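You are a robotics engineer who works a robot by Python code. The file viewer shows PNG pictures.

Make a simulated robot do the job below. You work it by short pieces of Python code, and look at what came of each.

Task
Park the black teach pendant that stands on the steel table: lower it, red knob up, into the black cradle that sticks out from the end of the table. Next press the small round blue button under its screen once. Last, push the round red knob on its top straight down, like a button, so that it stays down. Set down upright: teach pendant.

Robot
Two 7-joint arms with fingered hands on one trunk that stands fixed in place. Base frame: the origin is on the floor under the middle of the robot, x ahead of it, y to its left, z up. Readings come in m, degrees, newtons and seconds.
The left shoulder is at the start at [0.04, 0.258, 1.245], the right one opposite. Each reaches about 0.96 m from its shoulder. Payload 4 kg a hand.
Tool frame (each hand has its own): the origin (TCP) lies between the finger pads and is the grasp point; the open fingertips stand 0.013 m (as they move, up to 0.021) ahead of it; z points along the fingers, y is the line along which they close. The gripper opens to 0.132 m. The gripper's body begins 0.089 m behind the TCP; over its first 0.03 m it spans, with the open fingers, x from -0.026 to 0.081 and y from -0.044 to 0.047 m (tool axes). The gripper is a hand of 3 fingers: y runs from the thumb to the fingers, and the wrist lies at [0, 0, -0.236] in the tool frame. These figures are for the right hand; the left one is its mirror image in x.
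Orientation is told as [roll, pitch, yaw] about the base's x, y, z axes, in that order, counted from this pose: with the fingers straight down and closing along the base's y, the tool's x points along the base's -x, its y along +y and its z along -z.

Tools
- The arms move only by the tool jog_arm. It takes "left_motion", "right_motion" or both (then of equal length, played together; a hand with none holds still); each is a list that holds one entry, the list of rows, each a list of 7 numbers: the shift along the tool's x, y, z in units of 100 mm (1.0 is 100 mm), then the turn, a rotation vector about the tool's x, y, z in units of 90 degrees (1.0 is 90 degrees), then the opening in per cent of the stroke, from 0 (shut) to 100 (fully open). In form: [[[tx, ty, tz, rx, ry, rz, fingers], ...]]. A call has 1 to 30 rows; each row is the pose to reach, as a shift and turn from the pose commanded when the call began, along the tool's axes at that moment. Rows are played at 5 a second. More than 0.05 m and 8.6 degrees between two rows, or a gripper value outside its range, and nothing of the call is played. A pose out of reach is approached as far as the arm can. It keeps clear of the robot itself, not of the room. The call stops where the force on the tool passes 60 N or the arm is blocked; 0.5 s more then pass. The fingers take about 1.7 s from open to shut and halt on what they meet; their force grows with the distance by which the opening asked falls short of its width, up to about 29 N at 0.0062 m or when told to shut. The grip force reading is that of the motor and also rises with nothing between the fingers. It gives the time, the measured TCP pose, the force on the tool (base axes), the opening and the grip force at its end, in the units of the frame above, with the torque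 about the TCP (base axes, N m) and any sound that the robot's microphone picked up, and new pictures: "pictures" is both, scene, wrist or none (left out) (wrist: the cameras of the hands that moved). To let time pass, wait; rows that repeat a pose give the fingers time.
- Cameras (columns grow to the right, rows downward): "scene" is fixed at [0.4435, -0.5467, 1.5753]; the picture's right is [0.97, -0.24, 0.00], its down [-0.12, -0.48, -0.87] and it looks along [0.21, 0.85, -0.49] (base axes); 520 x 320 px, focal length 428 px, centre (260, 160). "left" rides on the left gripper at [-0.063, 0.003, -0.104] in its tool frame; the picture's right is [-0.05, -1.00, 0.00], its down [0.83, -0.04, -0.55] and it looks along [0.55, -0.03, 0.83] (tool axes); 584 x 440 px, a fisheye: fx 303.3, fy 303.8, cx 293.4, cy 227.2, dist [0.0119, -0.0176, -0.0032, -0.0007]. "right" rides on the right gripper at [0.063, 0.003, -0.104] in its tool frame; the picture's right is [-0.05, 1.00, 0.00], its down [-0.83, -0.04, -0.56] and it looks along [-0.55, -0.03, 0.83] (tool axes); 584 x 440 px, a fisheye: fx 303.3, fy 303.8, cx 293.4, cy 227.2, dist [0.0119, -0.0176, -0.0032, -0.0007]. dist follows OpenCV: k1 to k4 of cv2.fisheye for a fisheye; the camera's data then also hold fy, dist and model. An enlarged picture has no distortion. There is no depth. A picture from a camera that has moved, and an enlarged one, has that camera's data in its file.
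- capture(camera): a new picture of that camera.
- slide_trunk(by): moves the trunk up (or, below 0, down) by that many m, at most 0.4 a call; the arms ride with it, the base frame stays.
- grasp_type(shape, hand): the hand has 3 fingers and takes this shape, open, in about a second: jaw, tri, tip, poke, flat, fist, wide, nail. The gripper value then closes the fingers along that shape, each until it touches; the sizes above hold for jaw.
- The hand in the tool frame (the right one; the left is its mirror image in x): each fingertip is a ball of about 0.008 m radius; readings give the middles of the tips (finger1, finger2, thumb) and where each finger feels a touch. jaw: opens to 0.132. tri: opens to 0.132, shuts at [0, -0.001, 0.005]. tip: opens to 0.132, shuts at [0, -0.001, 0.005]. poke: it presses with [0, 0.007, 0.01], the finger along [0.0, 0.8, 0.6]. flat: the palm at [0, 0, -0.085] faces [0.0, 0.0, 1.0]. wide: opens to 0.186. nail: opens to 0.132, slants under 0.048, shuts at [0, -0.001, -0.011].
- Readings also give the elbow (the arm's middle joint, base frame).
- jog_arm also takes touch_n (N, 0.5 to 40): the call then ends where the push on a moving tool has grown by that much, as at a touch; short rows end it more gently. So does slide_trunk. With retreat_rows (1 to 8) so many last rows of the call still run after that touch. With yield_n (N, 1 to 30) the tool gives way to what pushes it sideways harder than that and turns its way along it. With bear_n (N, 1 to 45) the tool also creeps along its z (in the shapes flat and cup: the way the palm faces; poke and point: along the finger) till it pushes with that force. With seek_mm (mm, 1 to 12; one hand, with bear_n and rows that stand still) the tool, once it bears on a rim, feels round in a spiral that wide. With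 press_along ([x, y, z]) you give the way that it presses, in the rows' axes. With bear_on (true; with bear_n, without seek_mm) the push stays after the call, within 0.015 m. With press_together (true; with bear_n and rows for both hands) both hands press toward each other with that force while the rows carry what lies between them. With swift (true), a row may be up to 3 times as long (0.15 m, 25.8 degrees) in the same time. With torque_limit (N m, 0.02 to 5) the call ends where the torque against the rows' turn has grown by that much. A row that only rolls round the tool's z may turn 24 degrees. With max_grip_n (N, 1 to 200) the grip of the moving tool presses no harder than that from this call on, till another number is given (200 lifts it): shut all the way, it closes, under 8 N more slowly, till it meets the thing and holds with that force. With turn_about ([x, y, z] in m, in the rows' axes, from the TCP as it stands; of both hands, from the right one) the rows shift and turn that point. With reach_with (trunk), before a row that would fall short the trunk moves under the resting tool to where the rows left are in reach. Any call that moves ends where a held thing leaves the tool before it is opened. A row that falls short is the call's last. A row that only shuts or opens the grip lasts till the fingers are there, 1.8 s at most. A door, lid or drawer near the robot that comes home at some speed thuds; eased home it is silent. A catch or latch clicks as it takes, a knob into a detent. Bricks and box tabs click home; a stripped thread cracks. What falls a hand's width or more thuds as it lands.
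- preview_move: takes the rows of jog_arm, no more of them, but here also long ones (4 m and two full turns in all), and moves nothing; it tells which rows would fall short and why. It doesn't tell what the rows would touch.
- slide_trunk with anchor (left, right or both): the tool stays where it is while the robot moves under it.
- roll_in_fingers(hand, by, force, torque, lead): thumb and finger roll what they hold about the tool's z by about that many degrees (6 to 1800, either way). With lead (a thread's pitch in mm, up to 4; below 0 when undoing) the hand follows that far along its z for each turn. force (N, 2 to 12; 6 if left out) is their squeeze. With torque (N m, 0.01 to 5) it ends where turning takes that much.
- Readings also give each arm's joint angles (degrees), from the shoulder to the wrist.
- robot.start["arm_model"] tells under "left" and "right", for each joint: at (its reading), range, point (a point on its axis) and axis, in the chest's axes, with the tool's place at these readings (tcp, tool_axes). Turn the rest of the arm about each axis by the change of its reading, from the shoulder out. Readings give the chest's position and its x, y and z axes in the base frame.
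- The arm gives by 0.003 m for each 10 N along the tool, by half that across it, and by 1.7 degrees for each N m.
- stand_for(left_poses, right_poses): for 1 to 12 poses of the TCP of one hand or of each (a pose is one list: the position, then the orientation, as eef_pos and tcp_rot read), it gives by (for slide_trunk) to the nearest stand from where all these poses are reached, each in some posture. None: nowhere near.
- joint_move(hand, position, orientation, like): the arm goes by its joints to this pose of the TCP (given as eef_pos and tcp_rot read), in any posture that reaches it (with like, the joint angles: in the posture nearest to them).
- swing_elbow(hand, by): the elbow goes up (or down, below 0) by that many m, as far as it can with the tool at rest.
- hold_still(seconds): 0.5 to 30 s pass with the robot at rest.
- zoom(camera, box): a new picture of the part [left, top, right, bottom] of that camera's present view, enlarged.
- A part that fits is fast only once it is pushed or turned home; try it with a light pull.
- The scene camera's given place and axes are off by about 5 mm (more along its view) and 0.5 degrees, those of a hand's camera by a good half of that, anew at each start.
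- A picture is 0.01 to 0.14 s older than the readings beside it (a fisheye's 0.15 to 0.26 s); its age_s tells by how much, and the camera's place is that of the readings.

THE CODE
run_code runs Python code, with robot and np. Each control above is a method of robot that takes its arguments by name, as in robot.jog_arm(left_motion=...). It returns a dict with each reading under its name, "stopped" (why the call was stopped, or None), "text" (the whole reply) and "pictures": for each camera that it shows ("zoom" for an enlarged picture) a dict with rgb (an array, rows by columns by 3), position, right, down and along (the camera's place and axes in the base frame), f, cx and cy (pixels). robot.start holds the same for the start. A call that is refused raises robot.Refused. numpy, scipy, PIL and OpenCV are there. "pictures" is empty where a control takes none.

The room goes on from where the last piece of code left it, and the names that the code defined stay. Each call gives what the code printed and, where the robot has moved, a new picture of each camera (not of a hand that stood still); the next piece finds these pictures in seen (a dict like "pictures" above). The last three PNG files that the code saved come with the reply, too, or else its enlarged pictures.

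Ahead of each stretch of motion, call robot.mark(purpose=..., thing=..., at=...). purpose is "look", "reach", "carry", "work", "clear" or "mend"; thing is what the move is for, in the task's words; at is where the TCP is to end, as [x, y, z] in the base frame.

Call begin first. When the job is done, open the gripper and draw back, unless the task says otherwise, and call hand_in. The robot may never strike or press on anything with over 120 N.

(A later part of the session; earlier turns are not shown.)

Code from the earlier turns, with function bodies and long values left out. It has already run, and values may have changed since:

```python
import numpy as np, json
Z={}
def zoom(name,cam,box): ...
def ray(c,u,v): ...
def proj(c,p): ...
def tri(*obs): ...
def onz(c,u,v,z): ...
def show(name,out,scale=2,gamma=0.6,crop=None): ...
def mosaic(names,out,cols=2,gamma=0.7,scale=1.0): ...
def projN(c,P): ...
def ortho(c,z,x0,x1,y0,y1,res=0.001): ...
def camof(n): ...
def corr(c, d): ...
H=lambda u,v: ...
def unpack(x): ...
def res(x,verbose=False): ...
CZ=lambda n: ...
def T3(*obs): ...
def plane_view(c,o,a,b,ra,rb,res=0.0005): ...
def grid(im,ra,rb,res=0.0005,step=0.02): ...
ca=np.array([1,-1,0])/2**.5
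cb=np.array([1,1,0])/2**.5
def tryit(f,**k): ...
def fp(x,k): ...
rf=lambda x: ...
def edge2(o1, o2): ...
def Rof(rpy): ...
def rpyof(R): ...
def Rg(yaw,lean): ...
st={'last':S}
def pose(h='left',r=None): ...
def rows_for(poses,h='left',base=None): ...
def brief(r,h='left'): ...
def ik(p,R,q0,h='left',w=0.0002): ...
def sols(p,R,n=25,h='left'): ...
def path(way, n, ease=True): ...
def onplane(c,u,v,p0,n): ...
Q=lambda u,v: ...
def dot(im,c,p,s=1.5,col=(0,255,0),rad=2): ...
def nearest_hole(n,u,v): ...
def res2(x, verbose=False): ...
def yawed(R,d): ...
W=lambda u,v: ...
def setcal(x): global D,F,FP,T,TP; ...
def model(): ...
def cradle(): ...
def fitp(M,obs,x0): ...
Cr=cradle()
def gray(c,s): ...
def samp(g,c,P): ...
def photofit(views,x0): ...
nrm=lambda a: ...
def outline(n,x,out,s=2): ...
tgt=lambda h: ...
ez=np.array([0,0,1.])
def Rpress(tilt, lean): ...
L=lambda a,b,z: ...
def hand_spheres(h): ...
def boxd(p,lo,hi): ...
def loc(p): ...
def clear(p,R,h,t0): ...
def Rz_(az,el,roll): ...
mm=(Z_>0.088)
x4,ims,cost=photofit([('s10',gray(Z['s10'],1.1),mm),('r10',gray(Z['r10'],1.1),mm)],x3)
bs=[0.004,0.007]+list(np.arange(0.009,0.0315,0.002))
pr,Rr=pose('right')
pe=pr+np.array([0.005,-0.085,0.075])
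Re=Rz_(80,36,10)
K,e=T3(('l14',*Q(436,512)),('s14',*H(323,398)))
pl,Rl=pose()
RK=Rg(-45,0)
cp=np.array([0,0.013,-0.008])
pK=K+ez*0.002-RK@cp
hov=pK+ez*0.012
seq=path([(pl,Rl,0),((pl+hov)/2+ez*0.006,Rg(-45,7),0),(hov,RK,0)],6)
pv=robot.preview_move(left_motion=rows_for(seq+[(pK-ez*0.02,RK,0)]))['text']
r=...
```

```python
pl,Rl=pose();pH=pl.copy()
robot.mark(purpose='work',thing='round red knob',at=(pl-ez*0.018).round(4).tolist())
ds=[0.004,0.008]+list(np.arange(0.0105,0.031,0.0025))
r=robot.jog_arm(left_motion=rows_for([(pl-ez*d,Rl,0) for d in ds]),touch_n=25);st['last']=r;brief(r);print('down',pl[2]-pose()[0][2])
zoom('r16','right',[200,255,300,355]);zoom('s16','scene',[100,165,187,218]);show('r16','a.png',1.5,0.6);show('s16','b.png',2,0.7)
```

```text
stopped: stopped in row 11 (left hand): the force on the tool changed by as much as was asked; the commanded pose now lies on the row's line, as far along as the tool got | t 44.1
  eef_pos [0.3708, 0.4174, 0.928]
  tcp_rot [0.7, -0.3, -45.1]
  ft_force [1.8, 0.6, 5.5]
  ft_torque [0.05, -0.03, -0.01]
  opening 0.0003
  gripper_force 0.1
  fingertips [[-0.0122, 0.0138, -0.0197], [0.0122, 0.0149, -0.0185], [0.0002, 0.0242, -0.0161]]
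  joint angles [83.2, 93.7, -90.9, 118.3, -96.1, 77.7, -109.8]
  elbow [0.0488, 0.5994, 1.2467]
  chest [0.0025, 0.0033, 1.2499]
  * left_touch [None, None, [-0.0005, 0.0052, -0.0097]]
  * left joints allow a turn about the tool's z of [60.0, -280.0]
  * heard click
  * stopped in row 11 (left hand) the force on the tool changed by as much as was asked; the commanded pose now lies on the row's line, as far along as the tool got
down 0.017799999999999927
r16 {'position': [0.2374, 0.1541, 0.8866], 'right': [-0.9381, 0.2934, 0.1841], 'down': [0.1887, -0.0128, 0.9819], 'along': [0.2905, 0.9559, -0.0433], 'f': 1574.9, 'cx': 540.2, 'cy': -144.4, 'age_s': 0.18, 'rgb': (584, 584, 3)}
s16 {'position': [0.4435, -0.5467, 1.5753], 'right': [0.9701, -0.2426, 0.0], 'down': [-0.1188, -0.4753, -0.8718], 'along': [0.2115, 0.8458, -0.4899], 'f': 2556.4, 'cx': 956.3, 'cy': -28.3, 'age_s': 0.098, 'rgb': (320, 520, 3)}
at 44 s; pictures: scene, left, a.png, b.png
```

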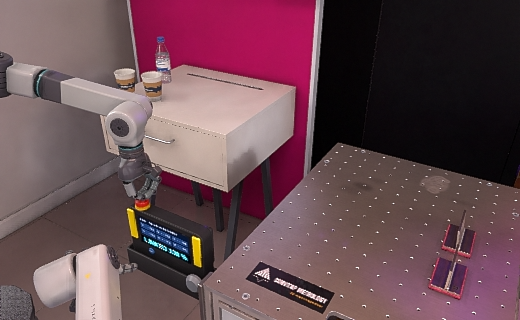

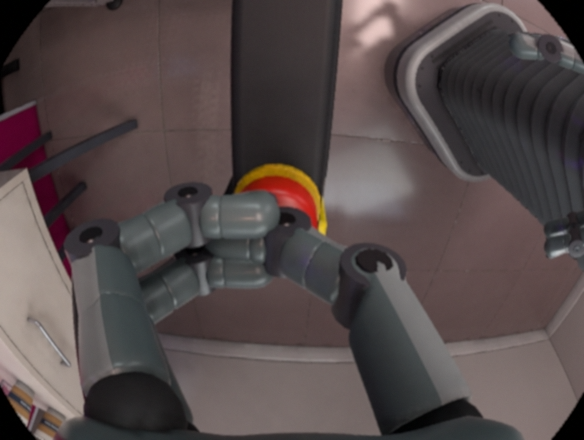

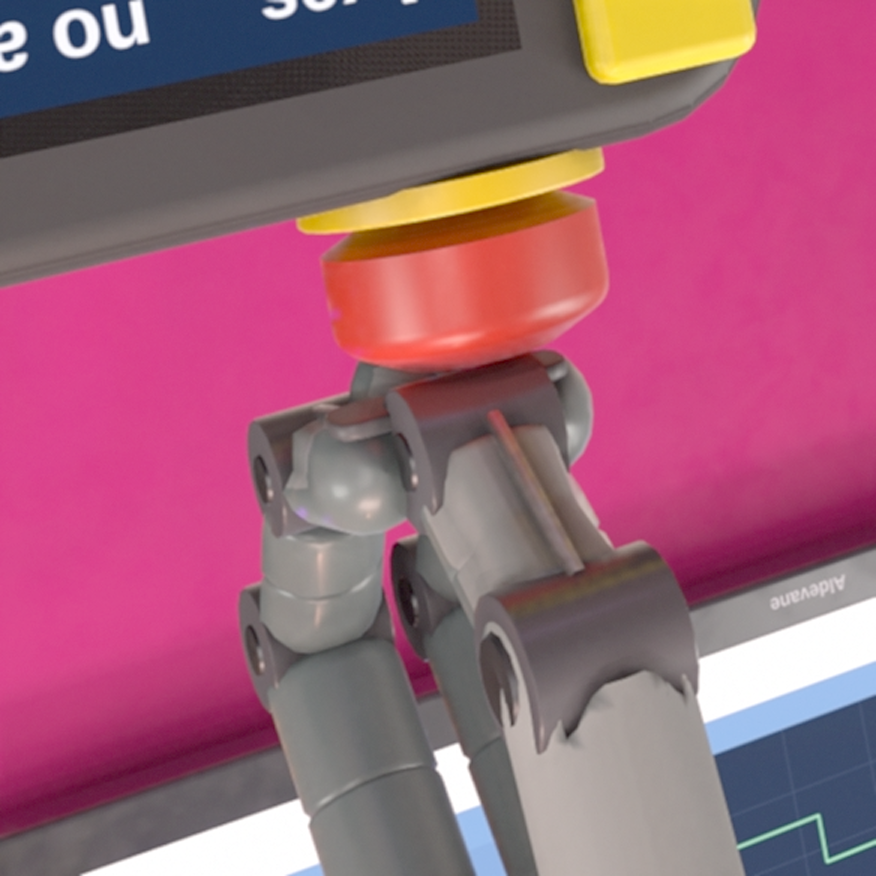

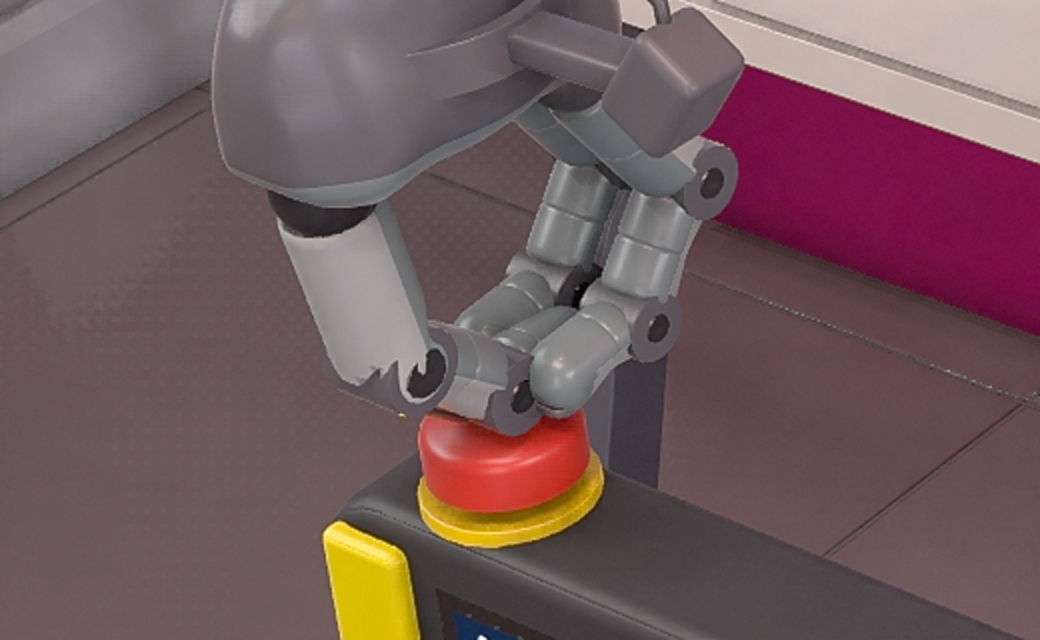

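```python
pl,Rl=pose();pe=pl+ez*0.13
seq=[(pl+ez*0.13*s,Rl,100) for s in (0.08,0.27,0.53,0.77,0.93,1)]
pv=robot.preview_move(left_motion=rows_for(seq))['text'];print(pv)
if pv.startswith('every row'):
    robot.mark(purpose='clear',thing='round red knob',at=pe.round(4).tolist())
    r=robot.jog_arm(left_motion=rows_for(seq));st['last']=r;brief(r)
    r=robot.grasp_type(shape='jaw',hand='left');st['last']=r;brief(r);print(r['right_opening'])
    zoom('r17','right',[200,255,300,355]);zoom('s17','scene',[110,185,230,300]);zoom('r18','right',[0,60,300,330]);show('r17','a.png',1.2,0.6);show('s17','b.png',2,0.6);show('r18','c.png',1.2,0.7)
    x5,ims,cost=photofit([('s17',gray(Z['s17'],1.0),mm)],x4);d=x5[:3]-Cr;print(x5.round(4),'rel',np.round([d@ca,d@cb,d[2]],4))
```

```text
every row is in reach
left fingertips at the last pose, as now bent (base frame): [[0.389, 0.418, 1.075], [0.373, 0.436, 1.075], [0.388, 0.434, 1.072]]
stopped: None | t 45.7
  eef_pos [0.372, 0.419, 1.0565]
  tcp_rot [0.1, 0.0, -45.1]
  ft_force [0.4, 0.1, -0.2]
  ft_torque [0.01, 0.02, -0.02]
  opening 0.0003
  gripper_force 0.0
  fingertips [[-0.0117, 0.0153, -0.0198], [0.0125, 0.0158, -0.0201], [0.0001, 0.0255, -0.0178]]
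  joint angles [89.8, 94.4, -77.6, 118.6, -86.4, 95.9, -110.7]
  elbow [0.0444, 0.6, 1.2536]
  chest [0.0025, 0.0034, 1.25]
  * left joints allow a turn about the tool's z of [60.0, -280.0]
stopped: None | t 46.6
  eef_pos [0.372, 0.4189, 1.056]
  tcp_rot [0.1, 0.1, -45.1]
  ft_force [-0.1, 0.8, 0.9]
  ft_torque [-0.01, 0.04, 0.05]
  opening 0.1299
  gripper_force 0.2
  fingertips [[-0.0123, 0.0698, 0.0062], [0.0114, 0.0706, 0.0061], [0.0007, -0.0716, 0.0053]]
  joint angles [89.8, 94.3, -77.6, 118.5, -86.5, 95.9, -110.7]
  elbow [0.0444, 0.6, 1.2536]
  chest [0.0025, 0.0034, 1.25]
0.132
r17 {'position': [0.2372, 0.1543, 0.8865], 'right': [-0.9382, 0.293, 0.1842], 'down': [0.1889, -0.0125, 0.9819], 'along': [0.2901, 0.956, -0.0436], 'f': 1574.9, 'cx': 540.2, 'cy': -144.4, 'age_s': 0.192, 'rgb': (584, 584, 3)}
s17 {'position': [0.4435, -0.5467, 1.5753], 'right': [0.9701, -0.2426, 0.0], 'down': [-0.1188, -0.4753, -0.8718], 'along': [0.2115, 0.8458, -0.4899], 'f': 1190.1, 'cx': 510.4, 'cy': -69.6, 'age_s': 0.11, 'rgb': (320, 520, 3)}
r18 {'position': [0.2372, 0.1543, 0.8865], 'right': [-0.9382, 0.293, 0.1842], 'down': [0.1889, -0.0125, 0.9819], 'along': [0.2901, 0.956, -0.0436], 'f': 216.0, 'cx': 462.9, 'cy': 462.9, 'age_s': 0.192, 'rgb': (584, 584, 3)}
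[ 4.36800e-01  3.63100e-01  7.19700e-01 -1.96600e-01  3.00000e-02
 -4.48691e+01] rel [ 0.0005  0.0027 -0.054 ]
at 47 s; pictures: scene, left, a.png, b.png, c.png
```

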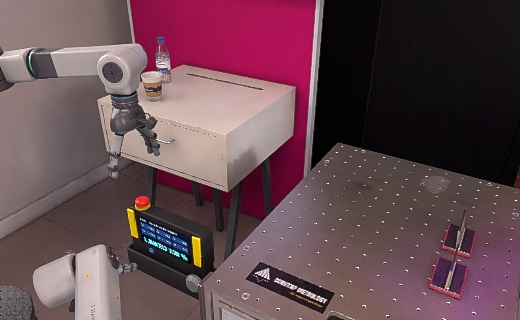

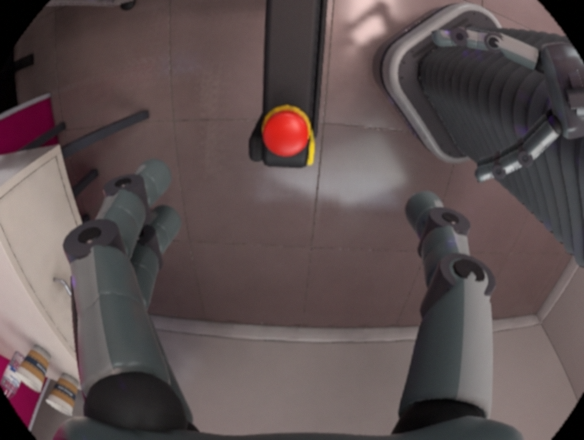

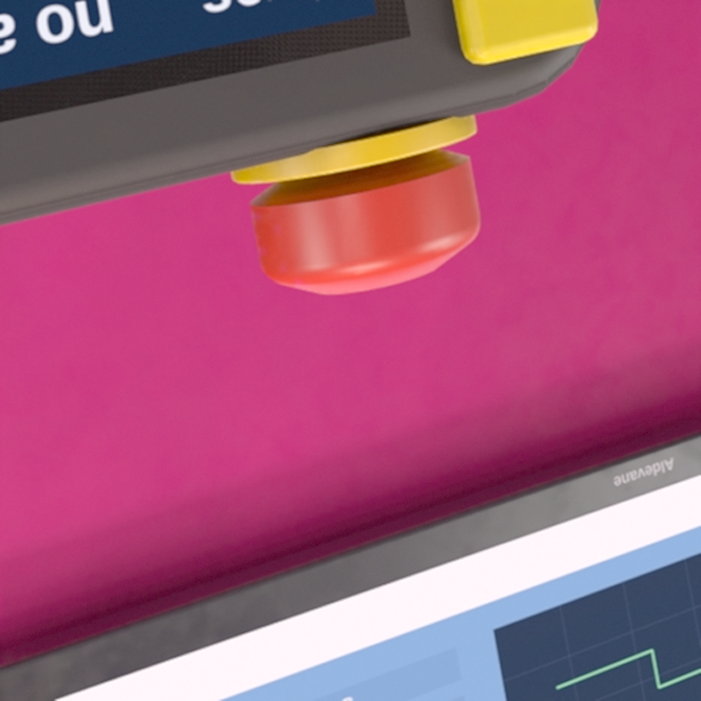

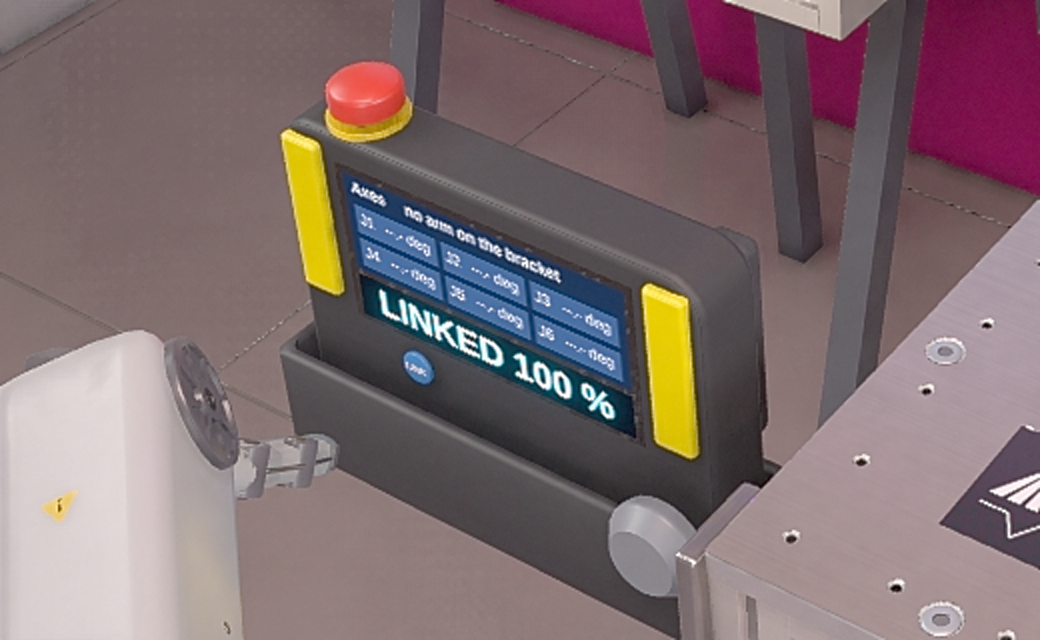

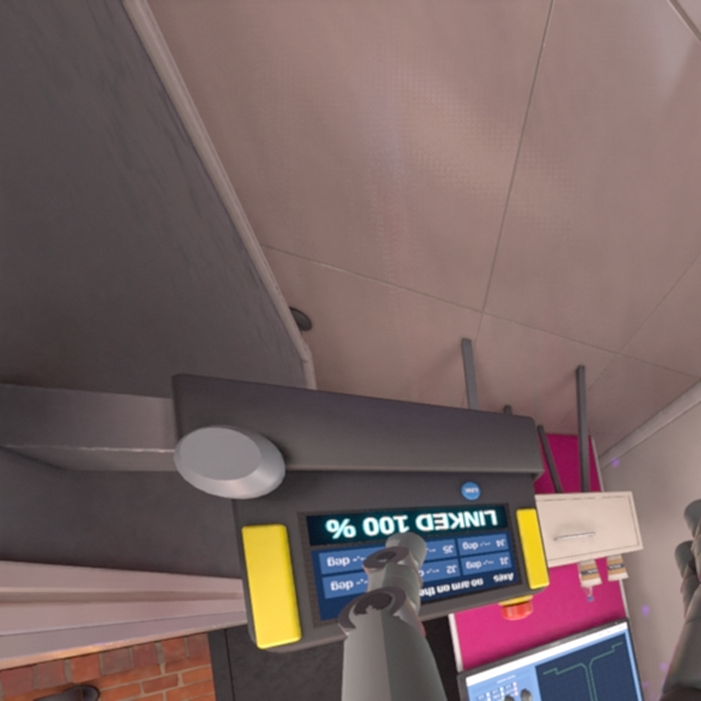

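Request:
hand_in()

```text
Handed in.
```

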